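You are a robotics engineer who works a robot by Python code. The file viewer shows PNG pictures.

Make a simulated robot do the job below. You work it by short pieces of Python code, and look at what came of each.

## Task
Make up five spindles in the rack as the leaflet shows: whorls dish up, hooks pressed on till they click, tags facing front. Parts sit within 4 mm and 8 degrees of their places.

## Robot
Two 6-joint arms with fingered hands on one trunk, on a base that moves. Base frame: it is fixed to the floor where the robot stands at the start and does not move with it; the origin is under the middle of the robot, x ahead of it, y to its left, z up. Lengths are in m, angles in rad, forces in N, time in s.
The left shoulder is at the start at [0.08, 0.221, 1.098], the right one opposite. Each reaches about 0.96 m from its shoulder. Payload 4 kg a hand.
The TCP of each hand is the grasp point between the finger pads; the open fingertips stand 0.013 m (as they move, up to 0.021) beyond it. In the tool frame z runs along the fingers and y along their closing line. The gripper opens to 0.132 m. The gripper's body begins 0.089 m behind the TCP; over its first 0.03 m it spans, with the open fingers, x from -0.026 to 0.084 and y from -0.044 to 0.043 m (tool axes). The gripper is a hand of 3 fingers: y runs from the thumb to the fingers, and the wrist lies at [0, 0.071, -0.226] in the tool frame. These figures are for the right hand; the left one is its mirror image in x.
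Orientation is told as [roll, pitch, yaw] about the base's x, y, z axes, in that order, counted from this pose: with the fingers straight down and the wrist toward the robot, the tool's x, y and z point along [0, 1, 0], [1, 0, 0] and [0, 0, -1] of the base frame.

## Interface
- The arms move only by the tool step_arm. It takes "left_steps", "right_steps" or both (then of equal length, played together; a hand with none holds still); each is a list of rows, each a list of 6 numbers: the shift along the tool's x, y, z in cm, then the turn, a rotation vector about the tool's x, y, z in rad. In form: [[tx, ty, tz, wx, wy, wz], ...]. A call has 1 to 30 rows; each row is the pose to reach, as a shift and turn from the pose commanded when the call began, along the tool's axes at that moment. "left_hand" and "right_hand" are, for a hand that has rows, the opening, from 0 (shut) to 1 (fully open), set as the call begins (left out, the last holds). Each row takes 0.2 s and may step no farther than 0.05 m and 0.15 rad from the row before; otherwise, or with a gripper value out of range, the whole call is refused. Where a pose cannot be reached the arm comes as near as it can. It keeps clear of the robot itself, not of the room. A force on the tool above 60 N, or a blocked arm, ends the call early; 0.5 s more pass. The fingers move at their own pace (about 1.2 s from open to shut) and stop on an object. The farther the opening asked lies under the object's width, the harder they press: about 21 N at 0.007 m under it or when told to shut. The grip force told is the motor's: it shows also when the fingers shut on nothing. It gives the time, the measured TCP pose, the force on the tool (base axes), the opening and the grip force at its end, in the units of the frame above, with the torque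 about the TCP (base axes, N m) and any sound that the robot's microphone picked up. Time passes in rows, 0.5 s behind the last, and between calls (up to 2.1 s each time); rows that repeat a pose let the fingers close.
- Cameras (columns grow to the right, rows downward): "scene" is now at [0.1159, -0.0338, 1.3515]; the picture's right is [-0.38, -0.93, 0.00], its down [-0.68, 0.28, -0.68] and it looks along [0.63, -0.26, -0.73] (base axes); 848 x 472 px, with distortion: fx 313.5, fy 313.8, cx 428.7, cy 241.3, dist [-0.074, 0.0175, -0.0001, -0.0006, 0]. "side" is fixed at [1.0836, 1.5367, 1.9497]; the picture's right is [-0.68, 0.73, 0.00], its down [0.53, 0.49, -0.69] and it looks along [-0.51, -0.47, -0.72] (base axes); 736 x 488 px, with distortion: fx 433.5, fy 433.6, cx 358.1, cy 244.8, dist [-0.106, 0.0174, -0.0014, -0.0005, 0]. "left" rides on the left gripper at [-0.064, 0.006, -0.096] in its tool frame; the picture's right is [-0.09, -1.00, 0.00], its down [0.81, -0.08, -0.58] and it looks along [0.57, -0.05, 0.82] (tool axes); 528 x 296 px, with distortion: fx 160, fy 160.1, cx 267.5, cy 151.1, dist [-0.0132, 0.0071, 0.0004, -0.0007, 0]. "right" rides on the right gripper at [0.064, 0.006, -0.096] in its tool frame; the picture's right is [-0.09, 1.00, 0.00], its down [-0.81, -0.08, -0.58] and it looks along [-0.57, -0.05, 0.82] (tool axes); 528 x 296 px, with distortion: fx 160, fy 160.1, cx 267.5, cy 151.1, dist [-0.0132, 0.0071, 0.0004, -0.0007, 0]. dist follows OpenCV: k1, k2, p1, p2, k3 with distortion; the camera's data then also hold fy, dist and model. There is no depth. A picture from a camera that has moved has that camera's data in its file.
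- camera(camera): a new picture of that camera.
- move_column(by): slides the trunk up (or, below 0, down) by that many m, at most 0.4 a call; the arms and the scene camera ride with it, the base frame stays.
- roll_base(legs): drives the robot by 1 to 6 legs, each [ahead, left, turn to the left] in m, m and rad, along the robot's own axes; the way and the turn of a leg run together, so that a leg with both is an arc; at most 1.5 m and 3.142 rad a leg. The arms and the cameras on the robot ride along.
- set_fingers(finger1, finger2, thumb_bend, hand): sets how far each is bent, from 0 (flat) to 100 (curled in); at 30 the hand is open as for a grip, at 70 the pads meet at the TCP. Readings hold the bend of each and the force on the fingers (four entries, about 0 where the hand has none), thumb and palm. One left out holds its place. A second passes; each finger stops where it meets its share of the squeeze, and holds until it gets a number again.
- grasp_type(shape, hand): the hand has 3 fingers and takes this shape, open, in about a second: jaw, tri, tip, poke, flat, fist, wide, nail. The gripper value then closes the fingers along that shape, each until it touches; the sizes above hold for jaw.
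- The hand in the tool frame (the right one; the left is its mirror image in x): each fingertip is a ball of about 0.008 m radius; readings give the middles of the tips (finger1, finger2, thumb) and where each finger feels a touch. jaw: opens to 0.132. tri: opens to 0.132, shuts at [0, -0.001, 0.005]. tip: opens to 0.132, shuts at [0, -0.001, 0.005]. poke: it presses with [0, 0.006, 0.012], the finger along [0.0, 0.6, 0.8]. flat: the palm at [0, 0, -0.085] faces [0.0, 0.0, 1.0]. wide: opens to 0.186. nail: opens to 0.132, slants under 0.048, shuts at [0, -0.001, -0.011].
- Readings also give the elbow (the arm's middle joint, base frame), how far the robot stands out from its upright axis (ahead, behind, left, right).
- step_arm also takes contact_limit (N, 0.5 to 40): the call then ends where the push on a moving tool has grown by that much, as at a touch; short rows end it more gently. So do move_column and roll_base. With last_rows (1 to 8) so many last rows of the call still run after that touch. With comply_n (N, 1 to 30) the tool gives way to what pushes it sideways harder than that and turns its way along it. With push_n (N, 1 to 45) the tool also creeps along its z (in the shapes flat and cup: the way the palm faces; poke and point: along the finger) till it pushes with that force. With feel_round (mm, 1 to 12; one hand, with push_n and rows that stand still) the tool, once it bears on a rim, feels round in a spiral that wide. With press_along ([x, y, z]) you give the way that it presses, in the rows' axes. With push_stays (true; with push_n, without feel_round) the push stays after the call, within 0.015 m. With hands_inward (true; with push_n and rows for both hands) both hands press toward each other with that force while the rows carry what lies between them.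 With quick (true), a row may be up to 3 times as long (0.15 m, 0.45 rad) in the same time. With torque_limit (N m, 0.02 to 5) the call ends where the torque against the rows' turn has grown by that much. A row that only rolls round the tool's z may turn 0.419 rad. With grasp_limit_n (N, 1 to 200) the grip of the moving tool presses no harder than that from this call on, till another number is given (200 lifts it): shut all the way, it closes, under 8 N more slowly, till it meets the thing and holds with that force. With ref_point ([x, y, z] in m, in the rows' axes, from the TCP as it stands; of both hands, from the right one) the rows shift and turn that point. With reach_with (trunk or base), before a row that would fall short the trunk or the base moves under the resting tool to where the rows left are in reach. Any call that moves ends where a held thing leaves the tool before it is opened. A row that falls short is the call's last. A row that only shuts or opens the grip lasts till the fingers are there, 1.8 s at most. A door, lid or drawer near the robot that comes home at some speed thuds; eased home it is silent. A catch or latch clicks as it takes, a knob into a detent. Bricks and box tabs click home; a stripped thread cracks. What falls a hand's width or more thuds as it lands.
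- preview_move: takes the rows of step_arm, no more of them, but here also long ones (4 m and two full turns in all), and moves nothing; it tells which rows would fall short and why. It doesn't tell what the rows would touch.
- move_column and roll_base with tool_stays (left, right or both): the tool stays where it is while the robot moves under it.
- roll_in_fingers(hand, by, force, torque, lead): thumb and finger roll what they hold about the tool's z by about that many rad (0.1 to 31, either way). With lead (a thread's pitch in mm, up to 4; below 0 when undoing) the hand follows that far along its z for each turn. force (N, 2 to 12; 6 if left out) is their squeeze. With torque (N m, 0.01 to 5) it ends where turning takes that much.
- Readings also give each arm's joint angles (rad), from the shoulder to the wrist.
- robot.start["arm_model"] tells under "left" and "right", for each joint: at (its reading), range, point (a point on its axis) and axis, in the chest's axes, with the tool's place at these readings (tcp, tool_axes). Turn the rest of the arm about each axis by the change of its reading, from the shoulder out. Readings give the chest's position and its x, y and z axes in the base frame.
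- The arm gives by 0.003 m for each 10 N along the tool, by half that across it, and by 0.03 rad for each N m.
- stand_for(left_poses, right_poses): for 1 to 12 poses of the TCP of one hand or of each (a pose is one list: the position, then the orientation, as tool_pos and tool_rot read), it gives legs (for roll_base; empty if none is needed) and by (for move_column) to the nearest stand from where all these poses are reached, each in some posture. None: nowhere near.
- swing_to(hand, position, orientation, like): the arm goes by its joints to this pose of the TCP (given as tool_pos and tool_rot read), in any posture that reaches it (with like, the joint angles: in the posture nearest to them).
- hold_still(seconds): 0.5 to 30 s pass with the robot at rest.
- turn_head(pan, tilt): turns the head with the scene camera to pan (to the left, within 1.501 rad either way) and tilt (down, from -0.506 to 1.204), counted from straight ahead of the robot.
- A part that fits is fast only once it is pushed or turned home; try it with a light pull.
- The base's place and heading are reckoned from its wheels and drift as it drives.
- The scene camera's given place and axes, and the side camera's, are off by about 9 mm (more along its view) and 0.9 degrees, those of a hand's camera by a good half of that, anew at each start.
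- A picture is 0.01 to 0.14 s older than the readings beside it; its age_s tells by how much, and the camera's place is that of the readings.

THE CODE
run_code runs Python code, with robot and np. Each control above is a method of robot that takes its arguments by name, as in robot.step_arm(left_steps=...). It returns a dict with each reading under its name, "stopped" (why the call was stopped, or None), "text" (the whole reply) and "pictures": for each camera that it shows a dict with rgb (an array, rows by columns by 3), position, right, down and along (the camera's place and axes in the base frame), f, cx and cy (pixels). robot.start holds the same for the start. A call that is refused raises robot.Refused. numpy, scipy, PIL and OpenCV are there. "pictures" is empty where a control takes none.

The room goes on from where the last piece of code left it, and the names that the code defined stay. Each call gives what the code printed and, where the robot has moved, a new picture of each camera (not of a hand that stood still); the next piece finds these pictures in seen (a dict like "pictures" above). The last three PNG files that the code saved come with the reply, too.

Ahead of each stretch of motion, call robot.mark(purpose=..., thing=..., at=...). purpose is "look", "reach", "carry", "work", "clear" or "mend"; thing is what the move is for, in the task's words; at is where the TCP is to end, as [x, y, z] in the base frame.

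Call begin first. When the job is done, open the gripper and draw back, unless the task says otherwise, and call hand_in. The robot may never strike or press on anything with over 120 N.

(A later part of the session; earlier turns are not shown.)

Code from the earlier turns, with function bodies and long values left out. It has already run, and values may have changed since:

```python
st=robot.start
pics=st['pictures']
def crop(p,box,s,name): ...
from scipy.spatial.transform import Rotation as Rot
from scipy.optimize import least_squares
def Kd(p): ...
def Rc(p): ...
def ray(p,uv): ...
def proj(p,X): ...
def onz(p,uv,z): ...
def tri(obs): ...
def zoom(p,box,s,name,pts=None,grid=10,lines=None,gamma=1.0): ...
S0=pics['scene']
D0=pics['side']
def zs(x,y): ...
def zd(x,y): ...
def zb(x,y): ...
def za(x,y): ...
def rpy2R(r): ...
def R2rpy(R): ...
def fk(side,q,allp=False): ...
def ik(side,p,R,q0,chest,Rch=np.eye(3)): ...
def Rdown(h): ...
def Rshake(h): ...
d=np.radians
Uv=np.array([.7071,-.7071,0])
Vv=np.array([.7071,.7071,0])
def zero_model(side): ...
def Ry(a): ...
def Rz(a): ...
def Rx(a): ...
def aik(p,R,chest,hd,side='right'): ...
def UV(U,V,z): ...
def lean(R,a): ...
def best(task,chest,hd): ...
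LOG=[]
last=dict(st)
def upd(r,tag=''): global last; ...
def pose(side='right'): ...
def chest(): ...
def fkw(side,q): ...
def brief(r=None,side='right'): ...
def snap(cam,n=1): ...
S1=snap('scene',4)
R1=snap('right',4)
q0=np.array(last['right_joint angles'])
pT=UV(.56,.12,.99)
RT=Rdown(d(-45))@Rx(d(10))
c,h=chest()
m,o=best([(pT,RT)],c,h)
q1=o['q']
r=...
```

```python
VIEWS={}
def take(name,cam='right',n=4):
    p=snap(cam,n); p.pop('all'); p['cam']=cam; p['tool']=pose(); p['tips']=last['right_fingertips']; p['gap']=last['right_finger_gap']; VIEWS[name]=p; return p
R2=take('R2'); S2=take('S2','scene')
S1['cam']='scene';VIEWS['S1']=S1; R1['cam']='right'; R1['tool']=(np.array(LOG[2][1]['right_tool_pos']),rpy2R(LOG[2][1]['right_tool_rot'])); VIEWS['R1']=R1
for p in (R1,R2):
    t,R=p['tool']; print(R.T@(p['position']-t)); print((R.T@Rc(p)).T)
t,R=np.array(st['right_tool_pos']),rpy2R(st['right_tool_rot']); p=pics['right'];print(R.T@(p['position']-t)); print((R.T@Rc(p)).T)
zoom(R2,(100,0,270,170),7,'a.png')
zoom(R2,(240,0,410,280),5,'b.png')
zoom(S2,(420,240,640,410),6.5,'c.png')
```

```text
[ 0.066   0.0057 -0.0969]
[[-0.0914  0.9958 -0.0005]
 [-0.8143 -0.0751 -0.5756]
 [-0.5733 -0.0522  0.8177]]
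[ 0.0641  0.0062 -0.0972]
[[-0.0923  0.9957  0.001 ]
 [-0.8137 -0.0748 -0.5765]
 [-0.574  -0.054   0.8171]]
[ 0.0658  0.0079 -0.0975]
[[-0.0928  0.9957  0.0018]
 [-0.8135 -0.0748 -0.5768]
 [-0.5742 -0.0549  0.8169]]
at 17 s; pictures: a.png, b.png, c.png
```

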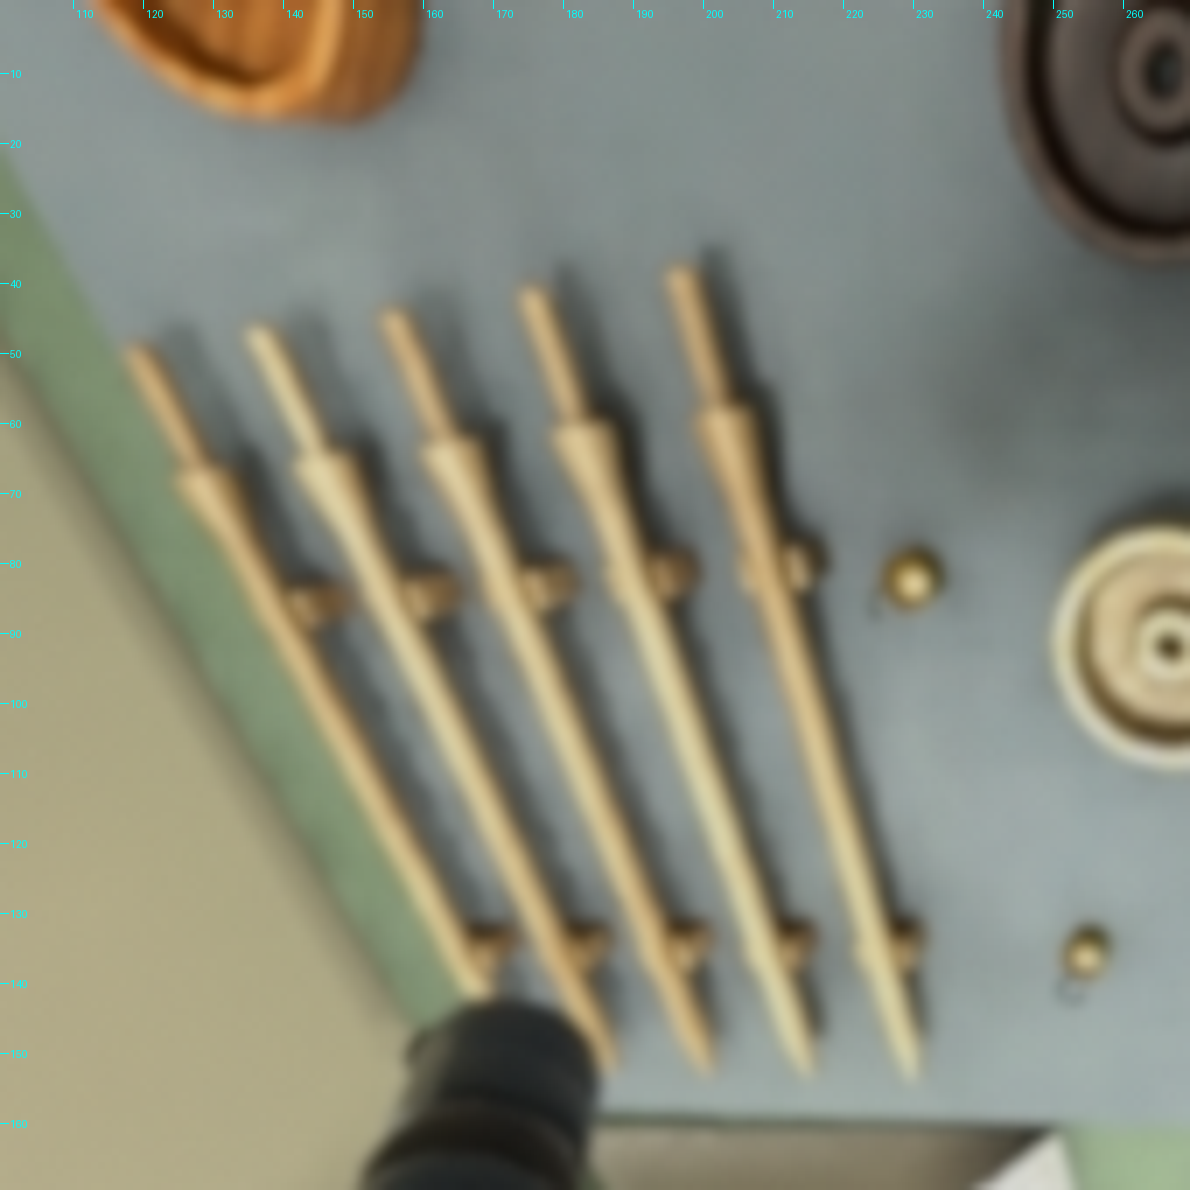

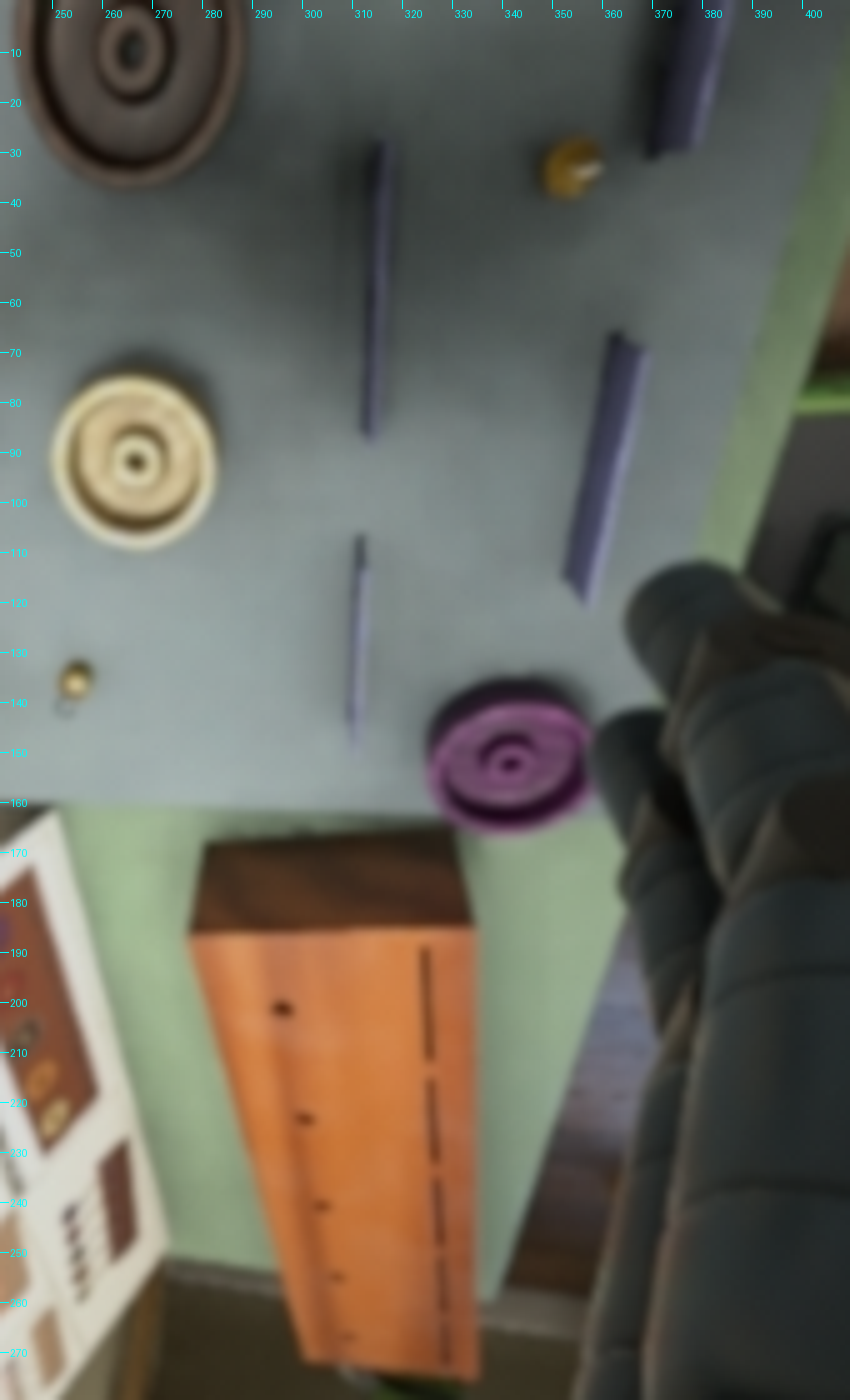

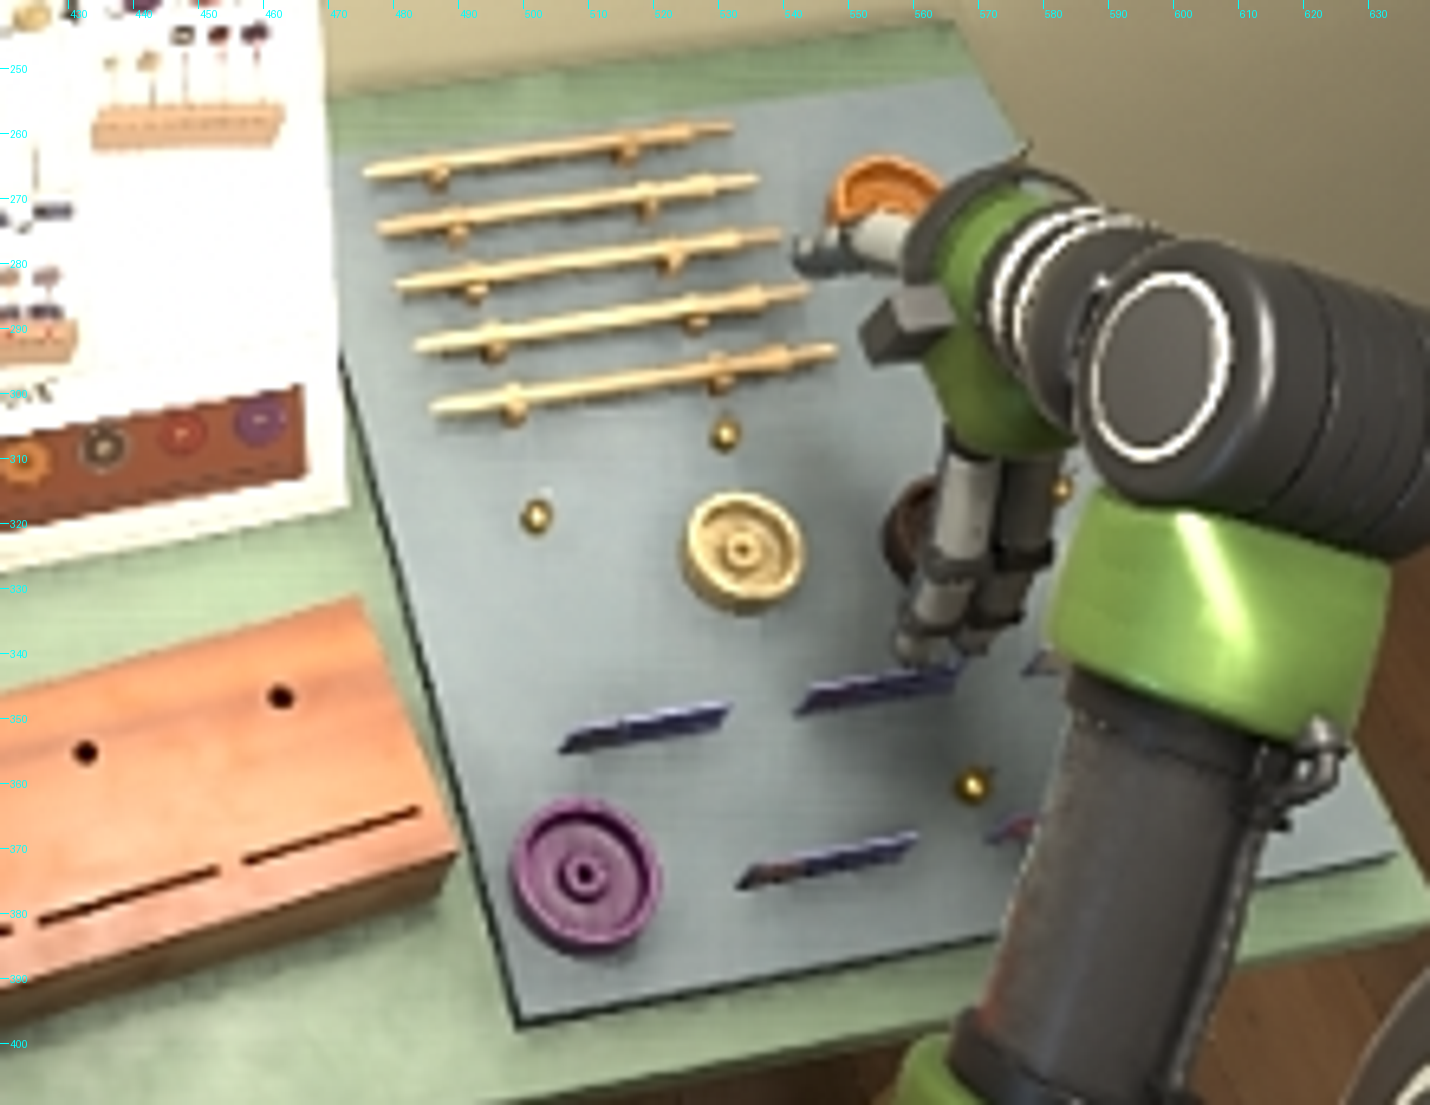

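```python
from scipy import ndimage as ndi
def lin(a): return (a.astype(float)/255)**2.2
def blob(p,uv,r=3.0,sign=-1,ch=None,it=3):
    a=p['rgb'].astype(float); g=a.mean(2) if ch is None else a@np.array(ch,float)
    c=np.array(uv,float)
    for k in range(it):
        R=int(r+3); u0,v0=int(round(c[0])),int(round(c[1]))
        vv,uu=np.mgrid[max(v0-R,0):min(v0+R+1,g.shape[0]),max(u0-R,0):min(u0+R+1,g.shape[1])]; G=g[vv,uu]; rr=np.hypot(uu-c[0],vv-c[1])
        ring=(rr>r)&(rr<=r+1.5); A=np.c_[np.ones(ring.sum()),uu[ring]-c[0],vv[ring]-c[1]]; co=np.linalg.lstsq(A,G[ring],rcond=None)[0]
        w=sign*(G-(co[0]+co[1]*(uu-c[0])+co[2]*(vv-c[1]))); w=np.where(rr<=r+.5,w,0); w=np.clip(w-0.25*w.max(),0,None)
        c=np.array([(w*uu).sum(),(w*vv).sum()])/w.sum()
    return c
def Z(box,s): return lambda x,y:np.array([box[0]+x/s-.5,box[1]+y/s-.5])
S0['cam']='scene';VIEWS['S0']=S0; D0['cam']='side';VIEWS['D0']=D0
OBS={}
def ob(view,name,uv,s=0.4): OBS[(view,name)]=(np.array(uv,float),s)
def obb(view,name,uv,r=3.0,s=0.2,**k): ob(view,name,blob(VIEWS[view],uv,r,**k),s)
# S0
for i,q in enumerate([(292,207),(459,239),(637,274),(822,310),(1018,349)]): obb('S0','h%d'%(i+1),zs(*q),3)
obb('S0','wP',zb(206,636),2);obb('S0','wM',zb(608,487),1.8);obb('S0','wW',zb(855,581),1.8,s=.3)
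for n,q in [('k1',(430,385)),('k2',(686,410)),('k3',(690,790)),('k4',(1031,613))]: ob('S0',n,zb(*q))
for i,(a,b) in enumerate([((395,259),(865,386)),((423,211),(879,331)),((447,164),(892,279)),((472,121),None),((495,83),None)]):
    ob('S0','s%db'%(i+1),zb(*a),.6)
    if b: ob('S0','s%dt'%(i+1),zb(*b),.6)
for n,q in [('rFL',(90,305)),('rBL',(250,143)),('rFR',(1070,522)),('rBR',(1157,316))]: ob('S0',n,zs(*q),.5)
# D0
for i,q in enumerate([(671,666),(695,582),(718,503),(740,430),(761,361)]): obb('D0','h%d'%(i+1),zd(*q),2.5)
for n,q in [('rFL',(780,703)),('rBL',(608,722)),('rFR',(872,314)),('rBR',(727,328)),('k1',(732,297)),('k2',(740,227)),('k3',(966,185))]: ob('D0',n,zd(*q),.6)
# S1
z=Z((260,255),5.5)
for i,q in enumerate([(203,402),(462,340),(713,280),(954,220),(1184,162)]): obb('S1','h%d'%(i+1),z(*q),4)
for n,q in [('rFL',(48,680)),('rBL',(59,344)),('rFR',(1402,319)),('rBR',(1271,59))]: ob('S1',n,z(*q),.5)
z=Z((480,175),7)
obb('S1','wP',z(427,1025),2.5);obb('S1','wM',z(621,601),2.2);obb('S1','wW',z(917,586),2,s=.3);obb('S1','wC',z(786,203),1.8,s=.3)
for n,q in [('k1',(321,567)),('k2',(580,468)),('k3',(983,912)),('k4',(1051,537)),('k5',(940,164))]: ob('S1',n,z(*q))
for i,(a,b) in enumerate([((163,426),(727,359)),((136,351),(683,290)),((104,281),(637,222)),((78,214),(597,159)),((53,151),(560,102))]):
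    ob('S1','s%db'%(i+1),z(*a),.5); ob('S1','s%dt'%(i+1),z(*b),.5)
# S2
z=Z((420,240),6.5)
for i,q in enumerate([(338,380),(370,372),(402,364),z(85,751),z(281,696)]): obb('S2','h%d'%(i+1),q,3.2)
obb('S2','wP',z(585,874),2);obb('S2','wM',z(742,550),1.6)
for n,q in [('k1',(537,516)),('k2',(725,435)),('k3',(973,786))]: ob('S2',n,z(*q))
for i,(a,b) in enumerate([((429,409),(837,350)),((413,347),(809,290)),((394,286),(781,234)),((376,230),(759,180)),((362,173),(735,128))]):
    ob('S2','s%db'%(i+1),z(*a),.5); ob('S2','s%dt'%(i+1),z(*b),.5)
ob('S2','rFR',z(457,853),.5);ob('S2','rBR',z(358,596),.5)
# R2
z=Z((100,0),7)
for i,(a,b) in enumerate([((913,1080),(680,266)),((810,1076),(530,287)),((709,1074),(390,311)),((612,1068),(258,327)),(None,(134,345))]):
    if a: ob('R2','s%db'%(i+1),z(*a),.6)
    ob('R2','s%dt'%(i+1),z(*b),.5)
ob('R2','k1',z(1086,953));ob('R2','k2',z(913,578))
z=Z((240,0),5)
obb('R2','wM',z(136,462),3);obb('R2','wW',z(131,52),4.5,s=.4);obb('R2','wP',z(511,764),2.5,s=.3);ob('R2','k3',z(572,168),.5)
for i,q in enumerate([(348,1337),(338,1277),(323,1207),(305,1119),(282,1009)]): obb('R2','h%d'%(i+1),z(*q),3,s=.3)
for n,q in [('rFL',(480,1381)),('rBL',(304,1361)),('rFR',(476,927)),('rBR',(189,934))]: ob('R2',n,z(*q),.6)
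zoom(R1,(290,0,528,140),5.5,'a.png')
zoom(R2,(130,100,420,296),4.5,'b.png',gamma=.6,pts=proj(R2,pose()[0]+np.array(last['right_fingertips'])@pose()[1].T))
zoom(R1,(130,100,420,296),4.5,'c.png',gamma=.6)
```

```text
at 17 s; pictures: a.png, b.png, c.png
```

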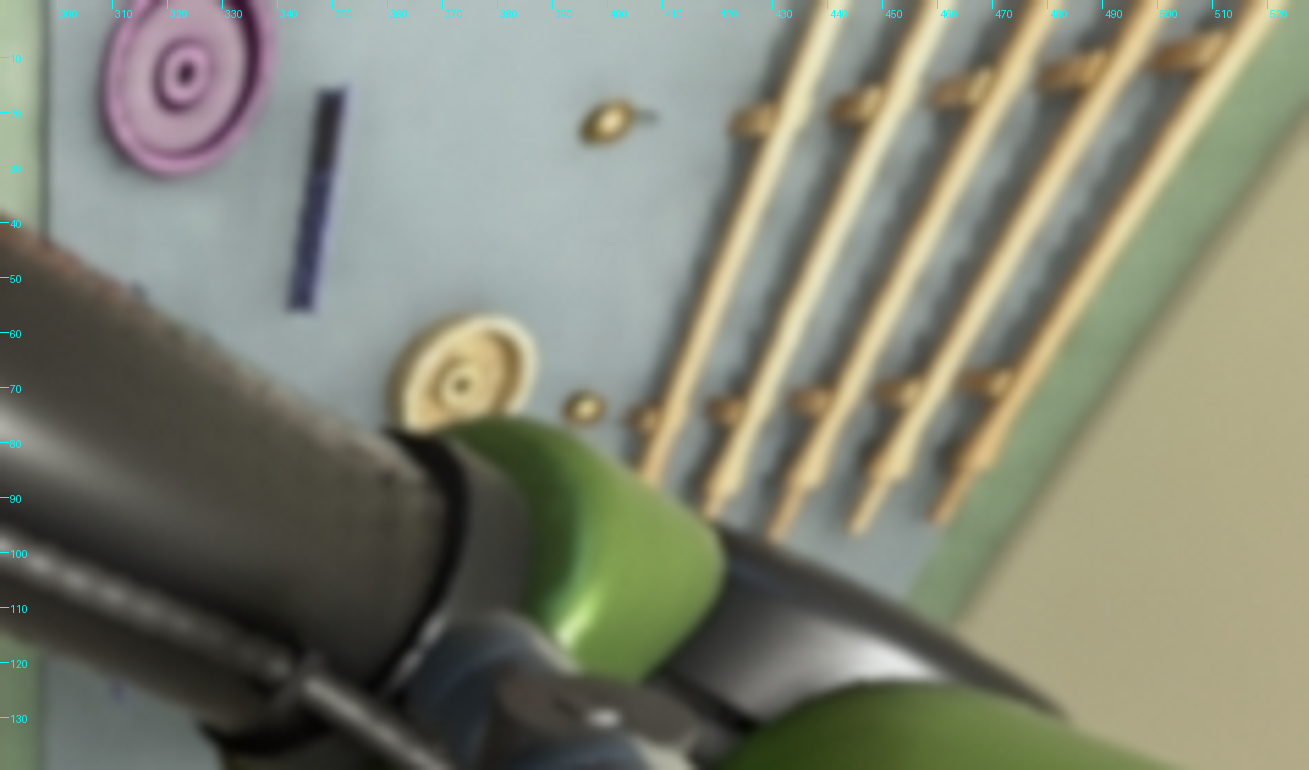

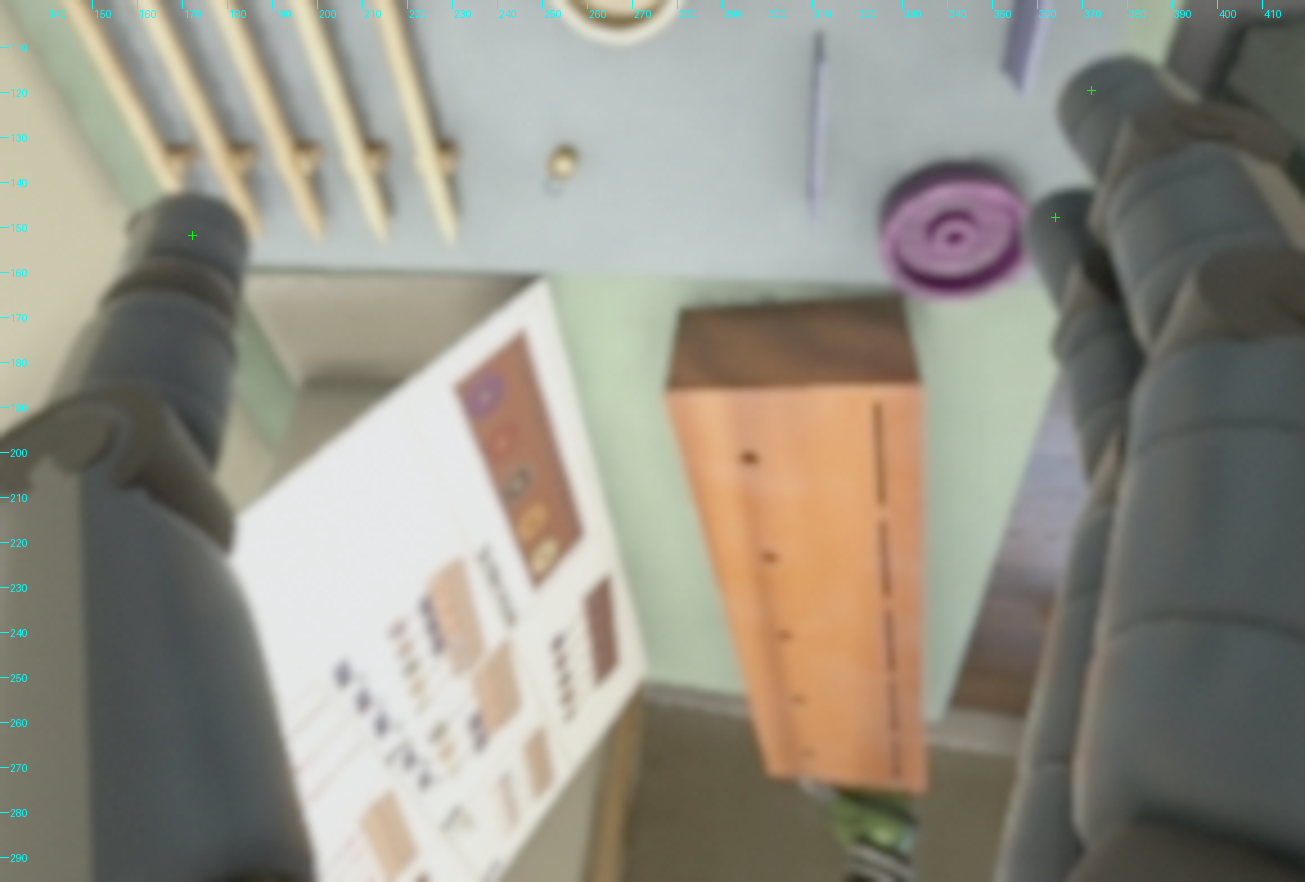

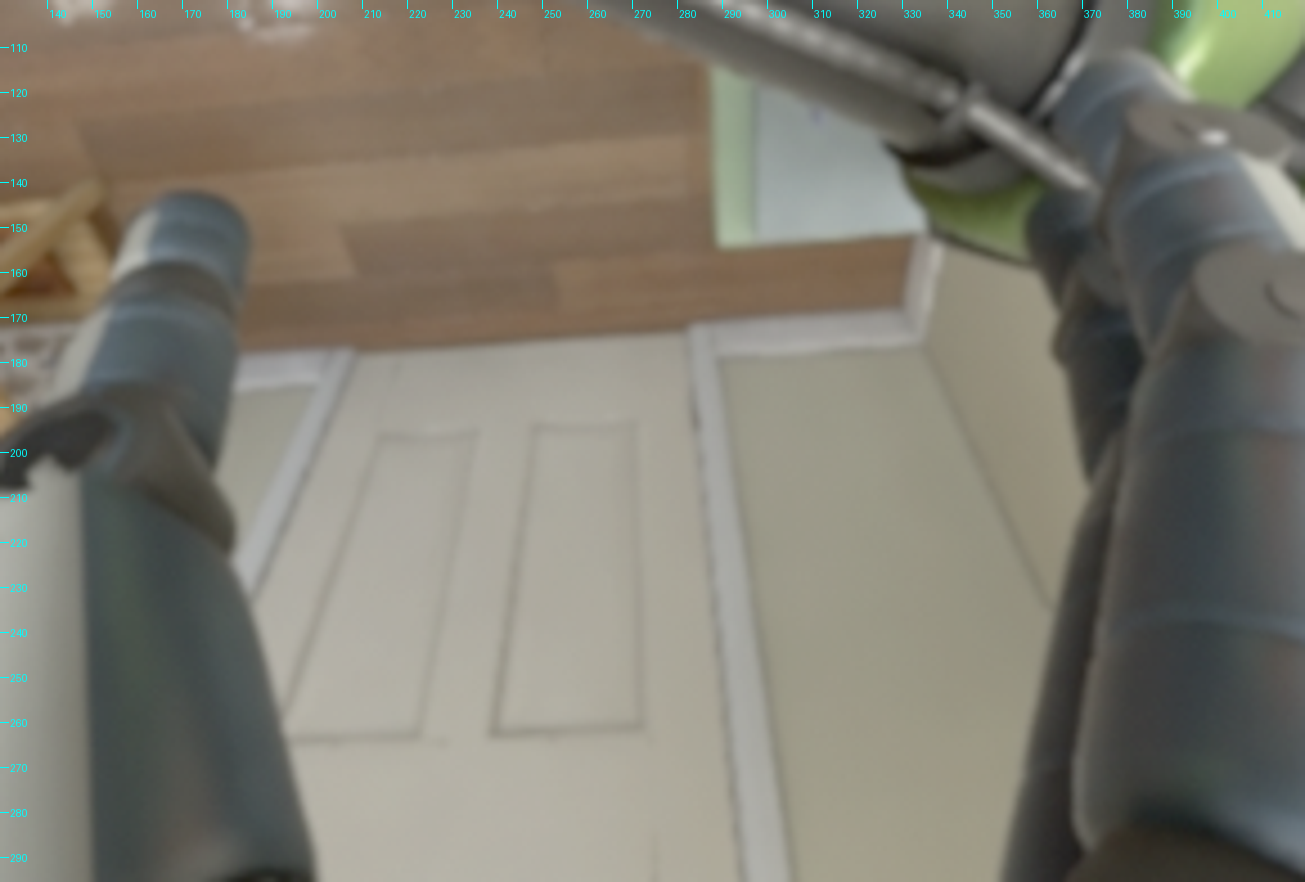

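```python
z=Z((290,0),5.5)
obb('R1','wP',z(186,72),3,s=.3);obb('R1','wM',z(462,385),2.2,s=.3);ob('R1','k1',z(607,122),.5);ob('R1','k2',z(585,408),.5);ob('R1','s4t',z(855,535),.6);ob('R1','s5t',z(937,525),.6)
TIPOBS=[(np.array([0.0121,0.0737,0.0051]),np.array([376.6,123.0])),(np.array([-0.0117,0.0743,0.0052]),np.array([367.6,151.0])),(np.array([-0.0009,-0.0744,0.0039]),np.array([173.0,153.5]))]
HE0=(np.array([0.0653,0.0066,-0.0972]),Rc(dict(right=np.array([-0.0922,0.9957,0.0008]),down=np.array([-0.8138,-0.0749,-0.5763]),along=np.array([-0.5738,-0.0537,0.8172]))))
def rv(v): return Rot.from_rotvec(v).as_matrix()
def pj(p,C,R,X):
    Y=(X-C)@R; x=Y[...,0]/Y[...,2]; y=Y[...,1]/Y[...,2]; k1,k2,p1,p2,k3=p['dist']; r2=x*x+y*y; g=1+k1*r2+k2*r2*r2
    return np.stack([p['f']*(x*g+2*p1*x*y+p2*(r2+2*x*x))+p['cx'],p['fy']*(y*g+p1*(r2+2*y*y)+2*p2*x*y)+p['cy']],-1)
PTS={}; CAM={}; HE=HE0; SM=np.zeros(6); DV={}; LINEOBS={}; ZPRI={}
def campose(v,dv,he,sm):
    p=VIEWS[v]
    if p['cam']=='right':
        t,R=p['tool']; t=t+dv[:3]; R=rv(dv[3:])@R
        return t+R@(HE0[0]+he[:3]), R@rv(he[3:])@HE0[1]
    R=Rc(p)
    if p['cam']=='scene': return p['position']+dv[:3]+R@sm[:3], rv(dv[3:])@R@rv(sm[3:])
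    return p['position']+dv[:3], rv(dv[3:])@R
HEv=np.zeros(6)
def BA(verbose=True):
    global HE,HEv,SM
    views=sorted({v for v,n in OBS}|{v for v,n in LINEOBS}); cnt={}
    for v,n in OBS: cnt.setdefault(n,[]).append(v)
    names=sorted(n for n in cnt if len(cnt[n])>=2)
    for n in names:
        if n not in PTS: PTS[n]=tri([(cal(v) if v in CAM else VIEWS[v],OBS[(v,n)][0]) for v in cnt[n]])[0]
    ni={n:i for i,n in enumerate(names)}; nv=len(views)
    x0=np.r_[HEv,SM,np.concatenate([DV.get(v,np.zeros(6)) for v in views]),np.concatenate([PTS[n] for n in names])]
    per={v:[(ni[n],)+OBS[(v,n)] for n in names if (v,n) in OBS] for v in views}
    per={v:(np.array([a[0] for a in l],int),np.array([a[1] for a in l]).reshape(-1,2),np.array([a[2] for a in l])) for v,l in per.items()}
    def f(x):
        he=x[:6];sm=x[6:12];dv=x[12:12+6*nv].reshape(-1,6);P=x[12+6*nv:].reshape(-1,3); out=[he[:3]/.004,he[3:]/.007,sm[:3]/.007,sm[3:]/.012]
        for i,v in enumerate(views):
            p=VIEWS[v]; C,R=campose(v,dv[i],he,sm); ii,uv,s=per[v]
            out.append(((pj(p,C,R,P[ii])-uv)/s[:,None]).ravel())
            sg=p.get('sig',[.0005]*3+[.0012]*3 if p['cam']=='right' else [.002]*3+[.003]*3)
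            out.append(dv[i]/np.array(sg))
        Ch,Rh=HE0[0]+he[:3],rv(he[3:])@HE0[1]
        for X,uv in TIPOBS: out.append((pj(R2,Ch,Rh,X)-uv)/1.2)
        H=P[[ni['h%d'%i] for i in range(1,6)]]; out.append((np.diff(H,2,axis=0)/.0001).ravel())
        zz=np.array([P[ni[n]][2] for n in names if n[0] in 'hrl']); out.append((zz-zz.mean())/.0003)
        zz=np.array([P[ni[n]][2] for n in names if n[0]=='s']); out.append((zz-zz.mean())/.0005)
        zz=np.array([P[ni[n]][2] for n in names if n[0]=='k']); out.append((zz-zz.mean())/.0005)
        for n,(zv,s) in ZPRI.items(): out.append([(P[ni[n]][2]-zv)/s])
        return np.concatenate(out)
    s=least_squares(f,x0,loss='soft_l1',f_scale=2,x_scale=.001,max_nfev=30); x=s.x
    HEv=x[:6];SM=x[6:12];dv=x[12:12+6*nv].reshape(-1,6);P=x[12+6*nv:].reshape(-1,3)
    HE=(HE0[0]+HEv[:3],rv(HEv[3:])@HE0[1])
    cov=np.linalg.inv(s.jac.T@s.jac); sd=np.sqrt(np.diag(cov))
    for n in names: PTS[n]=P[ni[n]]
    for i,v in enumerate(views): DV[v]=dv[i]; CAM[v]=campose(v,dv[i],HEv,SM)
    if verbose:
        print('cost',s.cost,len(s.fun),'HE',HEv*1000,'sd',sd[:6]*1000); print('SM',SM*1000)
        for v in views:
            ii,uv,sg=per[v]; e=pj(VIEWS[v],*CAM[v],P[ii])-uv; en=np.linalg.norm(e,axis=1)
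            print(v,np.round(DV[v]*1000,1),'rms',np.round(np.sqrt((e**2).mean()),2),[(names[ii[j]],np.round(e[j],1)) for j in np.where(en>2.5*sg)[0]])
        if verbose>1:
            for n in names: print(n,PTS[n],'UV',np.round([PTS[n]@Uv,PTS[n]@Vv],4),'sd',np.round(sd[12+6*nv+3*ni[n]:][:3]*1000,1))
def cal(v):
    p=dict(VIEWS[v]); C,R=CAM[v] if v in CAM else campose(v,np.zeros(6),HEv,SM)
    p['position']=C;p['right'],p['down'],p['along']=R.T; return p
VIEWS['S0']['sig']=[.02,.02,.002,.003,.003,.03]; VIEWS['D0']['sig']=[.03,.03,.02,.02,.02,.03]
BA(2)
```

```text
cost 19.7106438110822 314 HE [-0.9902 -1.3358  2.6751  3.126   3.626   1.9383] sd [0.6157 0.7736 0.7704 1.8831 2.1386 4.623 ]
SM [  1.2885  -0.5731 -10.984   -2.6202 -12.1731  -3.2627]
D0 [-5.6  7.9  5.2  1.9 -0.2  9.6] rms 0.22 []
R1 [ 0.  -0.1  0.  -0.2 -0.  -0.1] rms 0.14 []
R2 [ 0.   0.1 -0.1 -0.2  0.1 -0.2] rms 0.21 []
S0 [ 5.5 -2.5  0.  -0.9 -0.2 12.5] rms 0.18 []
S1 [-0.1  0.2  0.7  0.5 -0.5 -0.1] rms 0.12 []
S2 [-0.3  0.1 -0.2  0.8 -0.   0.6] rms 0.17 []
h1 [0.8206 0.1169 0.8626] UV [0.4976 0.6629] sd [2.5 3.  1.6]
h2 [0.7717 0.0516 0.8625] UV [0.5092 0.5822] sd [2.1 2.5 1.6]
h3 [ 0.7228 -0.0137  0.8625] UV [0.5208 0.5014] sd [1.8 2.1 1.6]
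h4 [ 0.674  -0.0789  0.8625] UV [0.5324 0.4207] sd [1.5 1.7 1.5]
h5 [ 0.6251 -0.1442  0.8626] UV [0.544 0.34 ] sd [1.2 1.3 1.5]
k1 [ 0.5859 -0.2972  0.8249] UV [0.6245 0.2041] sd [1.1 1.  1.7]
k2 [ 0.5359 -0.386   0.8249] UV [0.6519 0.106 ] sd [1.1 1.  1.7]
k3 [ 0.3798 -0.2971  0.8252] UV [0.4786 0.0585] sd [0.6 0.8 1.7]
k4 [ 0.4003 -0.4517  0.8249] UV [ 0.6024 -0.0363] sd [1.2 1.6 1.8]
rBL [0.8747 0.1335 0.8626] UV [0.5241 0.713 ] sd [2.9 3.3 1.6]
rBR [ 0.6234 -0.2     0.8626] UV [0.5822 0.2994] sd [1.3 1.3 1.6]
rFL [0.787  0.1986 0.8626] UV [0.416  0.6969] sd [2.8 3.2 1.6]
rFR [ 0.5368 -0.1352  0.8625] UV [0.4752 0.284 ] sd [1.1 1.2 1.6]
s1b [ 0.6508 -0.31    0.8359] UV [0.6793 0.241 ] sd [1.6 1.4 1.8]
s1t [ 0.5131 -0.4509  0.8361] UV [0.6817 0.044 ] sd [1.4 1.3 1.8]
s2b [ 0.6741 -0.3338  0.836 ] UV [0.7127 0.2406] sd [1.7 1.5 1.8]
s2t [ 0.5374 -0.4746  0.8361] UV [0.7156 0.0444] sd [1.5 1.5 1.8]
s3b [ 0.6991 -0.3573  0.8359] UV [0.7469 0.2417] sd [1.9 1.6 1.8]
s3t [ 0.5624 -0.498   0.8361] UV [0.7498 0.0455] sd [1.7 1.6 1.8]
s4b [ 0.723  -0.3812  0.8359] UV [0.7808 0.2417] sd [2.1 1.7 1.8]
s4t [ 0.5859 -0.5217  0.8361] UV [0.7832 0.0454] sd [1.9 1.7 1.8]
s5b [ 0.7469 -0.4048  0.836 ] UV [0.8144 0.2419] sd [2.3 2.  1.8]
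s5t [ 0.61   -0.5449  0.8361] UV [0.8166 0.046 ] sd [2.  1.9 1.8]
wM [ 0.5042 -0.3325  0.8338] UV [0.5917 0.1214] sd [0.8 0.7 1.7]
wP [ 0.4931 -0.1666  0.8342] UV [0.4665 0.2309] sd [0.7 0.8 1.6]
wW [ 0.4312 -0.3944  0.8337] UV [0.5837 0.026 ] sd [0.9 1.  1.9]
at 17 s; pictures: none, as the robot has not moved
```

```python
from scipy.spatial.transform import Slerp
CMD=(pT.copy(),RT.copy())
def mkpath(wps,start=None,v=0.035,w=0.12,blend=0.03,ease=2.0,hold=0):
    start=start or CMD
    P=[np.array(start[0],float)]+[np.array(a[0],float) for a in wps]; Rs=[start[1]]+[a[1] for a in wps]
    seg=[max(np.linalg.norm(P[i+1]-P[i])/v,np.linalg.norm(Rot.from_matrix(Rs[i].T@Rs[i+1]).as_rotvec())/w,1e-3) for i in range(len(wps))]
    T=np.r_[0,np.cumsum(seg)]; P=np.array(P); sl=Slerp(T,Rot.from_matrix(Rs))
    def at(t):
        t=np.clip(t,0,T[-1]); return np.array([np.interp(t,T,P[:,k]) for k in range(3)]),sl(t)
    def sm(t):
        for i in range(1,len(T)-1):
            b=min(blend/v,seg[i-1]*.5,seg[i]*.5)
            if abs(t-T[i])<b:
                u=(t-T[i]+b)/(2*b); (pa,ra),(pb,rb),(pc,rc)=at(T[i]-b),at(T[i]),at(T[i]+b)
                pp=(1-u)**2*pa+2*u*(1-u)*pb+u*u*pc
                rr=rb*Rot.from_rotvec((1-u)**2*(rb.inv()*ra).as_rotvec()+u*u*(rb.inv()*rc).as_rotvec())
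                return pp,rr.as_matrix()
        p,r=at(t); return p,r.as_matrix()
    e=min(ease,max(T[-1],1)); n=int(np.ceil(T[-1]+e)); tt=np.linspace(0,n,400); vel=np.clip(np.minimum(tt,n-tt)/max(e,1e-6),0,1); s=np.cumsum(vel); s=s/s[-1]*T[-1]
    out=[sm(np.interp(k,tt,s)) for k in range(1,n+1)]; out[-1]=(P[-1],Rs[-1])
    return out+[out[-1]]*hold
def rows_of(path,start=None):
    p0,R0_=start or CMD
    return [np.r_[100*R0_.T@(p-p0),Rot.from_matrix(R0_.T@R).as_rotvec()].tolist() for p,R in path]
def check(path,show=False):
    c,h=chest(); q=np.array(last['right_joint angles']); mm=9; js=0
    for p,R in path:
        os_=aik(p,R,c,h)
        if not os_: print('unreachable',p); return -9
        o=min(os_,key=lambda o:np.abs(o['q']-q).sum()); js=max(js,np.abs(o['q']-q).max()); q=o['q']; mm=min(mm,o['margin'])
        if show: print(np.round([p@Uv,p@Vv,p[2]],3),np.round(q,2),'E',np.round([o['E']@Uv,o['E']@Vv,o['E'][2]],2),'W',np.round([o['W']@Uv,o['W']@Vv,o['W'][2]],2))
    if show or mm<0.05 or js>0.45: print('rows',len(path),'margin',round(mm,2),'max joint step',round(js,2))
    return mm
def run(path,hand=None,tag='',**kw):
    global CMD
    assert check(path)>-0.02
    if hand is not None: kw['right_hand']=float(hand)
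    r=upd(robot.step_arm(right_steps=rows_of(path),**kw),tag)
    if r['stopped'] or 'push_n' in kw or 'comply_n' in kw: CMD=pose()
    else: CMD=(path[-1][0].copy(),path[-1][1].copy())
    p,R=pose(); print('[%s] t %.1f stop %s | pos'%(tag,r['clock'],r['stopped']),p,'err mm',np.round(1000*(p-path[-1][0]),1),'mrad',np.round(1000*Rot.from_matrix(R@path[-1][1].T).as_rotvec()),'F',r['right_force'],'T',r['right_wrist_torque'],'gap',r['right_finger_gap'],'grip',r['right_grip_force'])
    extra=[l for l in r['text'].split('\n') if not l.startswith(('left_','right_','clock','trunk tr','robot x','stands','chest','head'))]
    if extra: print('   ',extra)
    return r
def go(wps,hand=None,tag='',v=0.035,w=0.12,blend=0.03,ease=2.0,hold=0,**kw): return run(mkpath(wps,v=v,w=w,blend=blend,ease=ease,hold=hold),hand,tag,**kw)
ZU=np.array([0,0,1.])
def shaft_grasp(i,s=0.091,zt=0.004,tilt=8):
    b,t=PTS['s%db'%i],PTS['s%dt'%i]; ax=np.mean([PTS['s%dt'%k]-PTS['s%db'%k] for k in range(1,6)],0); ax[2]=0; ax/=np.linalg.norm(ax)
    mid=(b+t)/2; g=mid+ax*(s-np.linalg.norm(t-b)/2)
    R=np.stack([ax,np.cross(-ZU,ax),-ZU],1)@Rx(d(tilt))
    return g-R[:,2]*zt,R
g,R=shaft_grasp(1); print(g,R2rpy(R))
pre=g-R[:,2]*0.045
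robot.mark(purpose='reach',thing='first shaft',at=g.tolist())
go([(pre-R[:,2]*0.02,R),(pre,R)],hand=0.155,tag='pre s1')
print(last['right_fingertips'],last['right_bend'])
R3=take('R3'); S3=take('S3','scene')
p=cal('R3'); zoom(R3,(100,0,420,296),4,'a.png',pts=proj(p,np.array([PTS[n] for n in PTS])),grid=20)
```

```text
[ 0.5868 -0.3747  0.84  ] [0.     0.1396 2.369 ]
[pre s1] t 19.4 stop None | pos [ 0.5834 -0.3715  0.8863] err mm [ 1.1 -1.2  1.8] mrad [-0.  1.  1.] F [0.6, -0.7, -0.8] T [-0.02, -0.02, -0.04] gap 0.0284 grip 1.4
    ["right joints allow a turn about the tool's z of: [0.0, -1.571]"]
[[0.0117, 0.02, 0.0037], [-0.0115, 0.0207, 0.0042], [0.0006, -0.0194, 0.003]] [63.0, 63.0, 62.0]
at 19 s; pictures: scene, right, side, a.png
```

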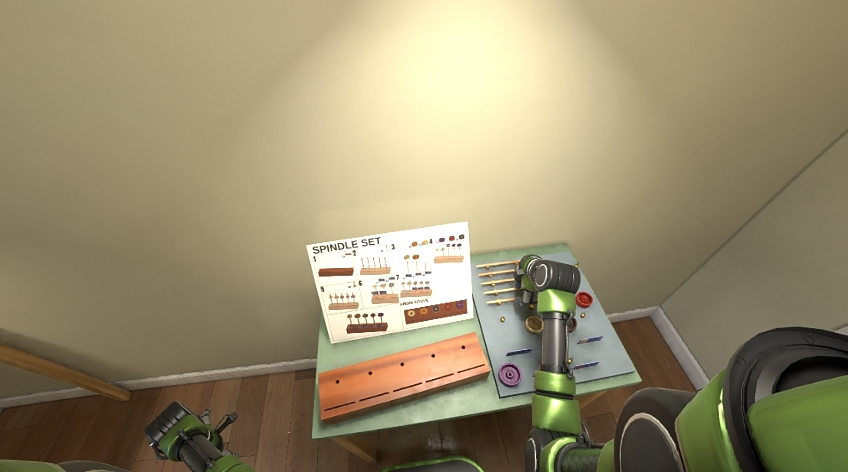

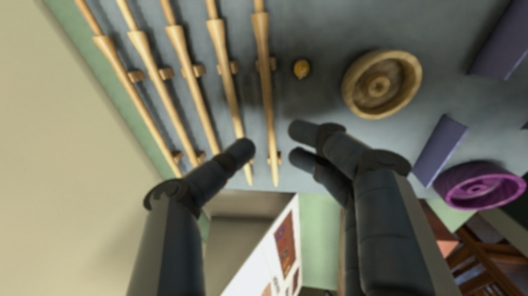

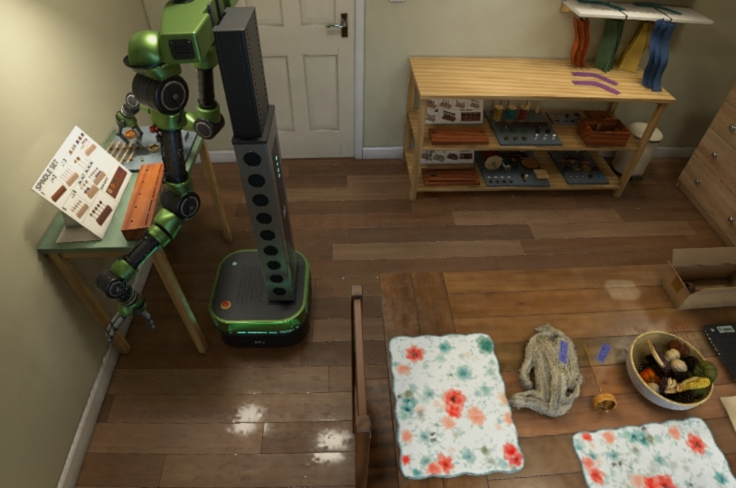

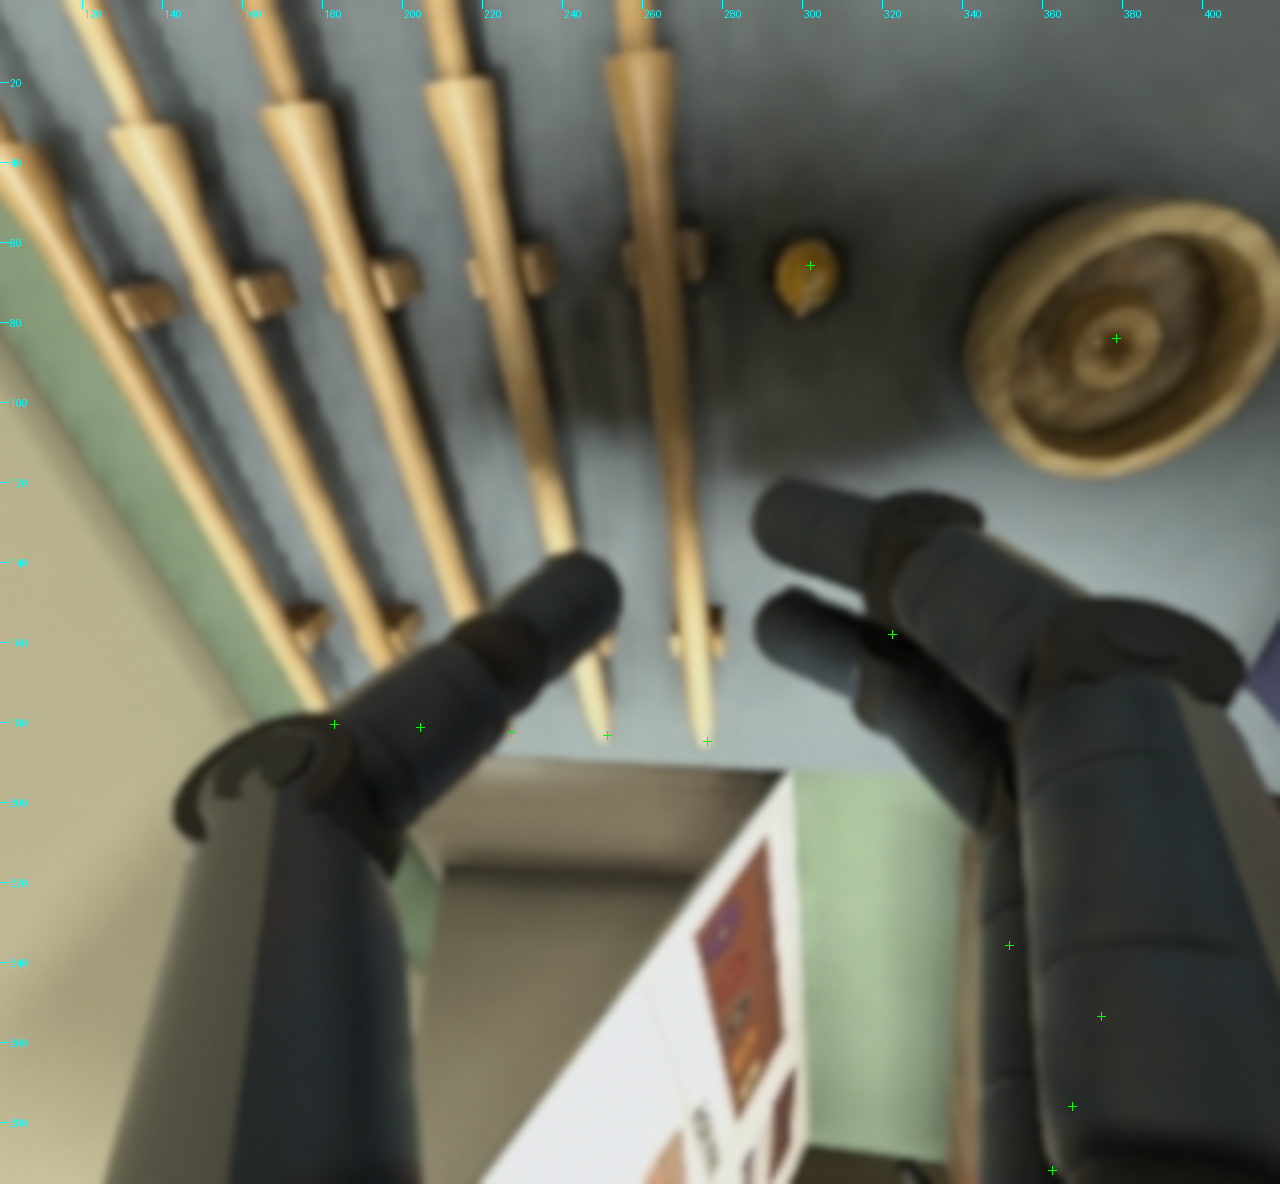

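```python
def settle(s=0.5):
    r=upd(robot.hold_still(seconds=s),'still'); p,R=pose()
    print('  still: pos',p,'vs cmd mm',np.round(1000*(p-CMD[0]),1),'mrad',np.round(1000*Rot.from_matrix(R@CMD[1].T).as_rotvec()),'F',r['right_force'],'gap',r['right_finger_gap'],'grip',r['right_grip_force'],'tips',r['right_fingertips'],'ff',r['right_finger forces'])
    return r
old=R3; settle(); R3=take('R3'); print(old['position'],R3['position'],np.abs(old['rgb'].astype(int)-R3['rgb']).mean())
p=cal('R3'); zoom(R3,(190,0,420,200),6,'a.png',pts=proj(p,np.array([PTS[n] for n in PTS])),grid=10,gamma=.7)
zoom(R3,(400,40,528,230),6,'b.png',pts=proj(p,np.array([PTS[n] for n in PTS])),grid=10,gamma=.7)
```

```text
still: pos [ 0.5833 -0.3716  0.8864] vs cmd mm [ 1.  -1.3  1.9] mrad [-0.  1.  1.] F [-0.6, 0.1, 0.0] gap 0.0203 grip 0.1 tips [[0.0121, 0.0172, 0.0055], [-0.012, 0.0161, 0.005], [-0.0005, -0.0172, 0.0029]] ff [0.0, 0.0, 0.0, 0.0, 0.0, 0.0]
[ 0.5235 -0.403   0.9799] [ 0.5233 -0.403   0.98  ] 6.004031019656019
at 20 s; pictures: scene, right, side, a.png, b.png
```

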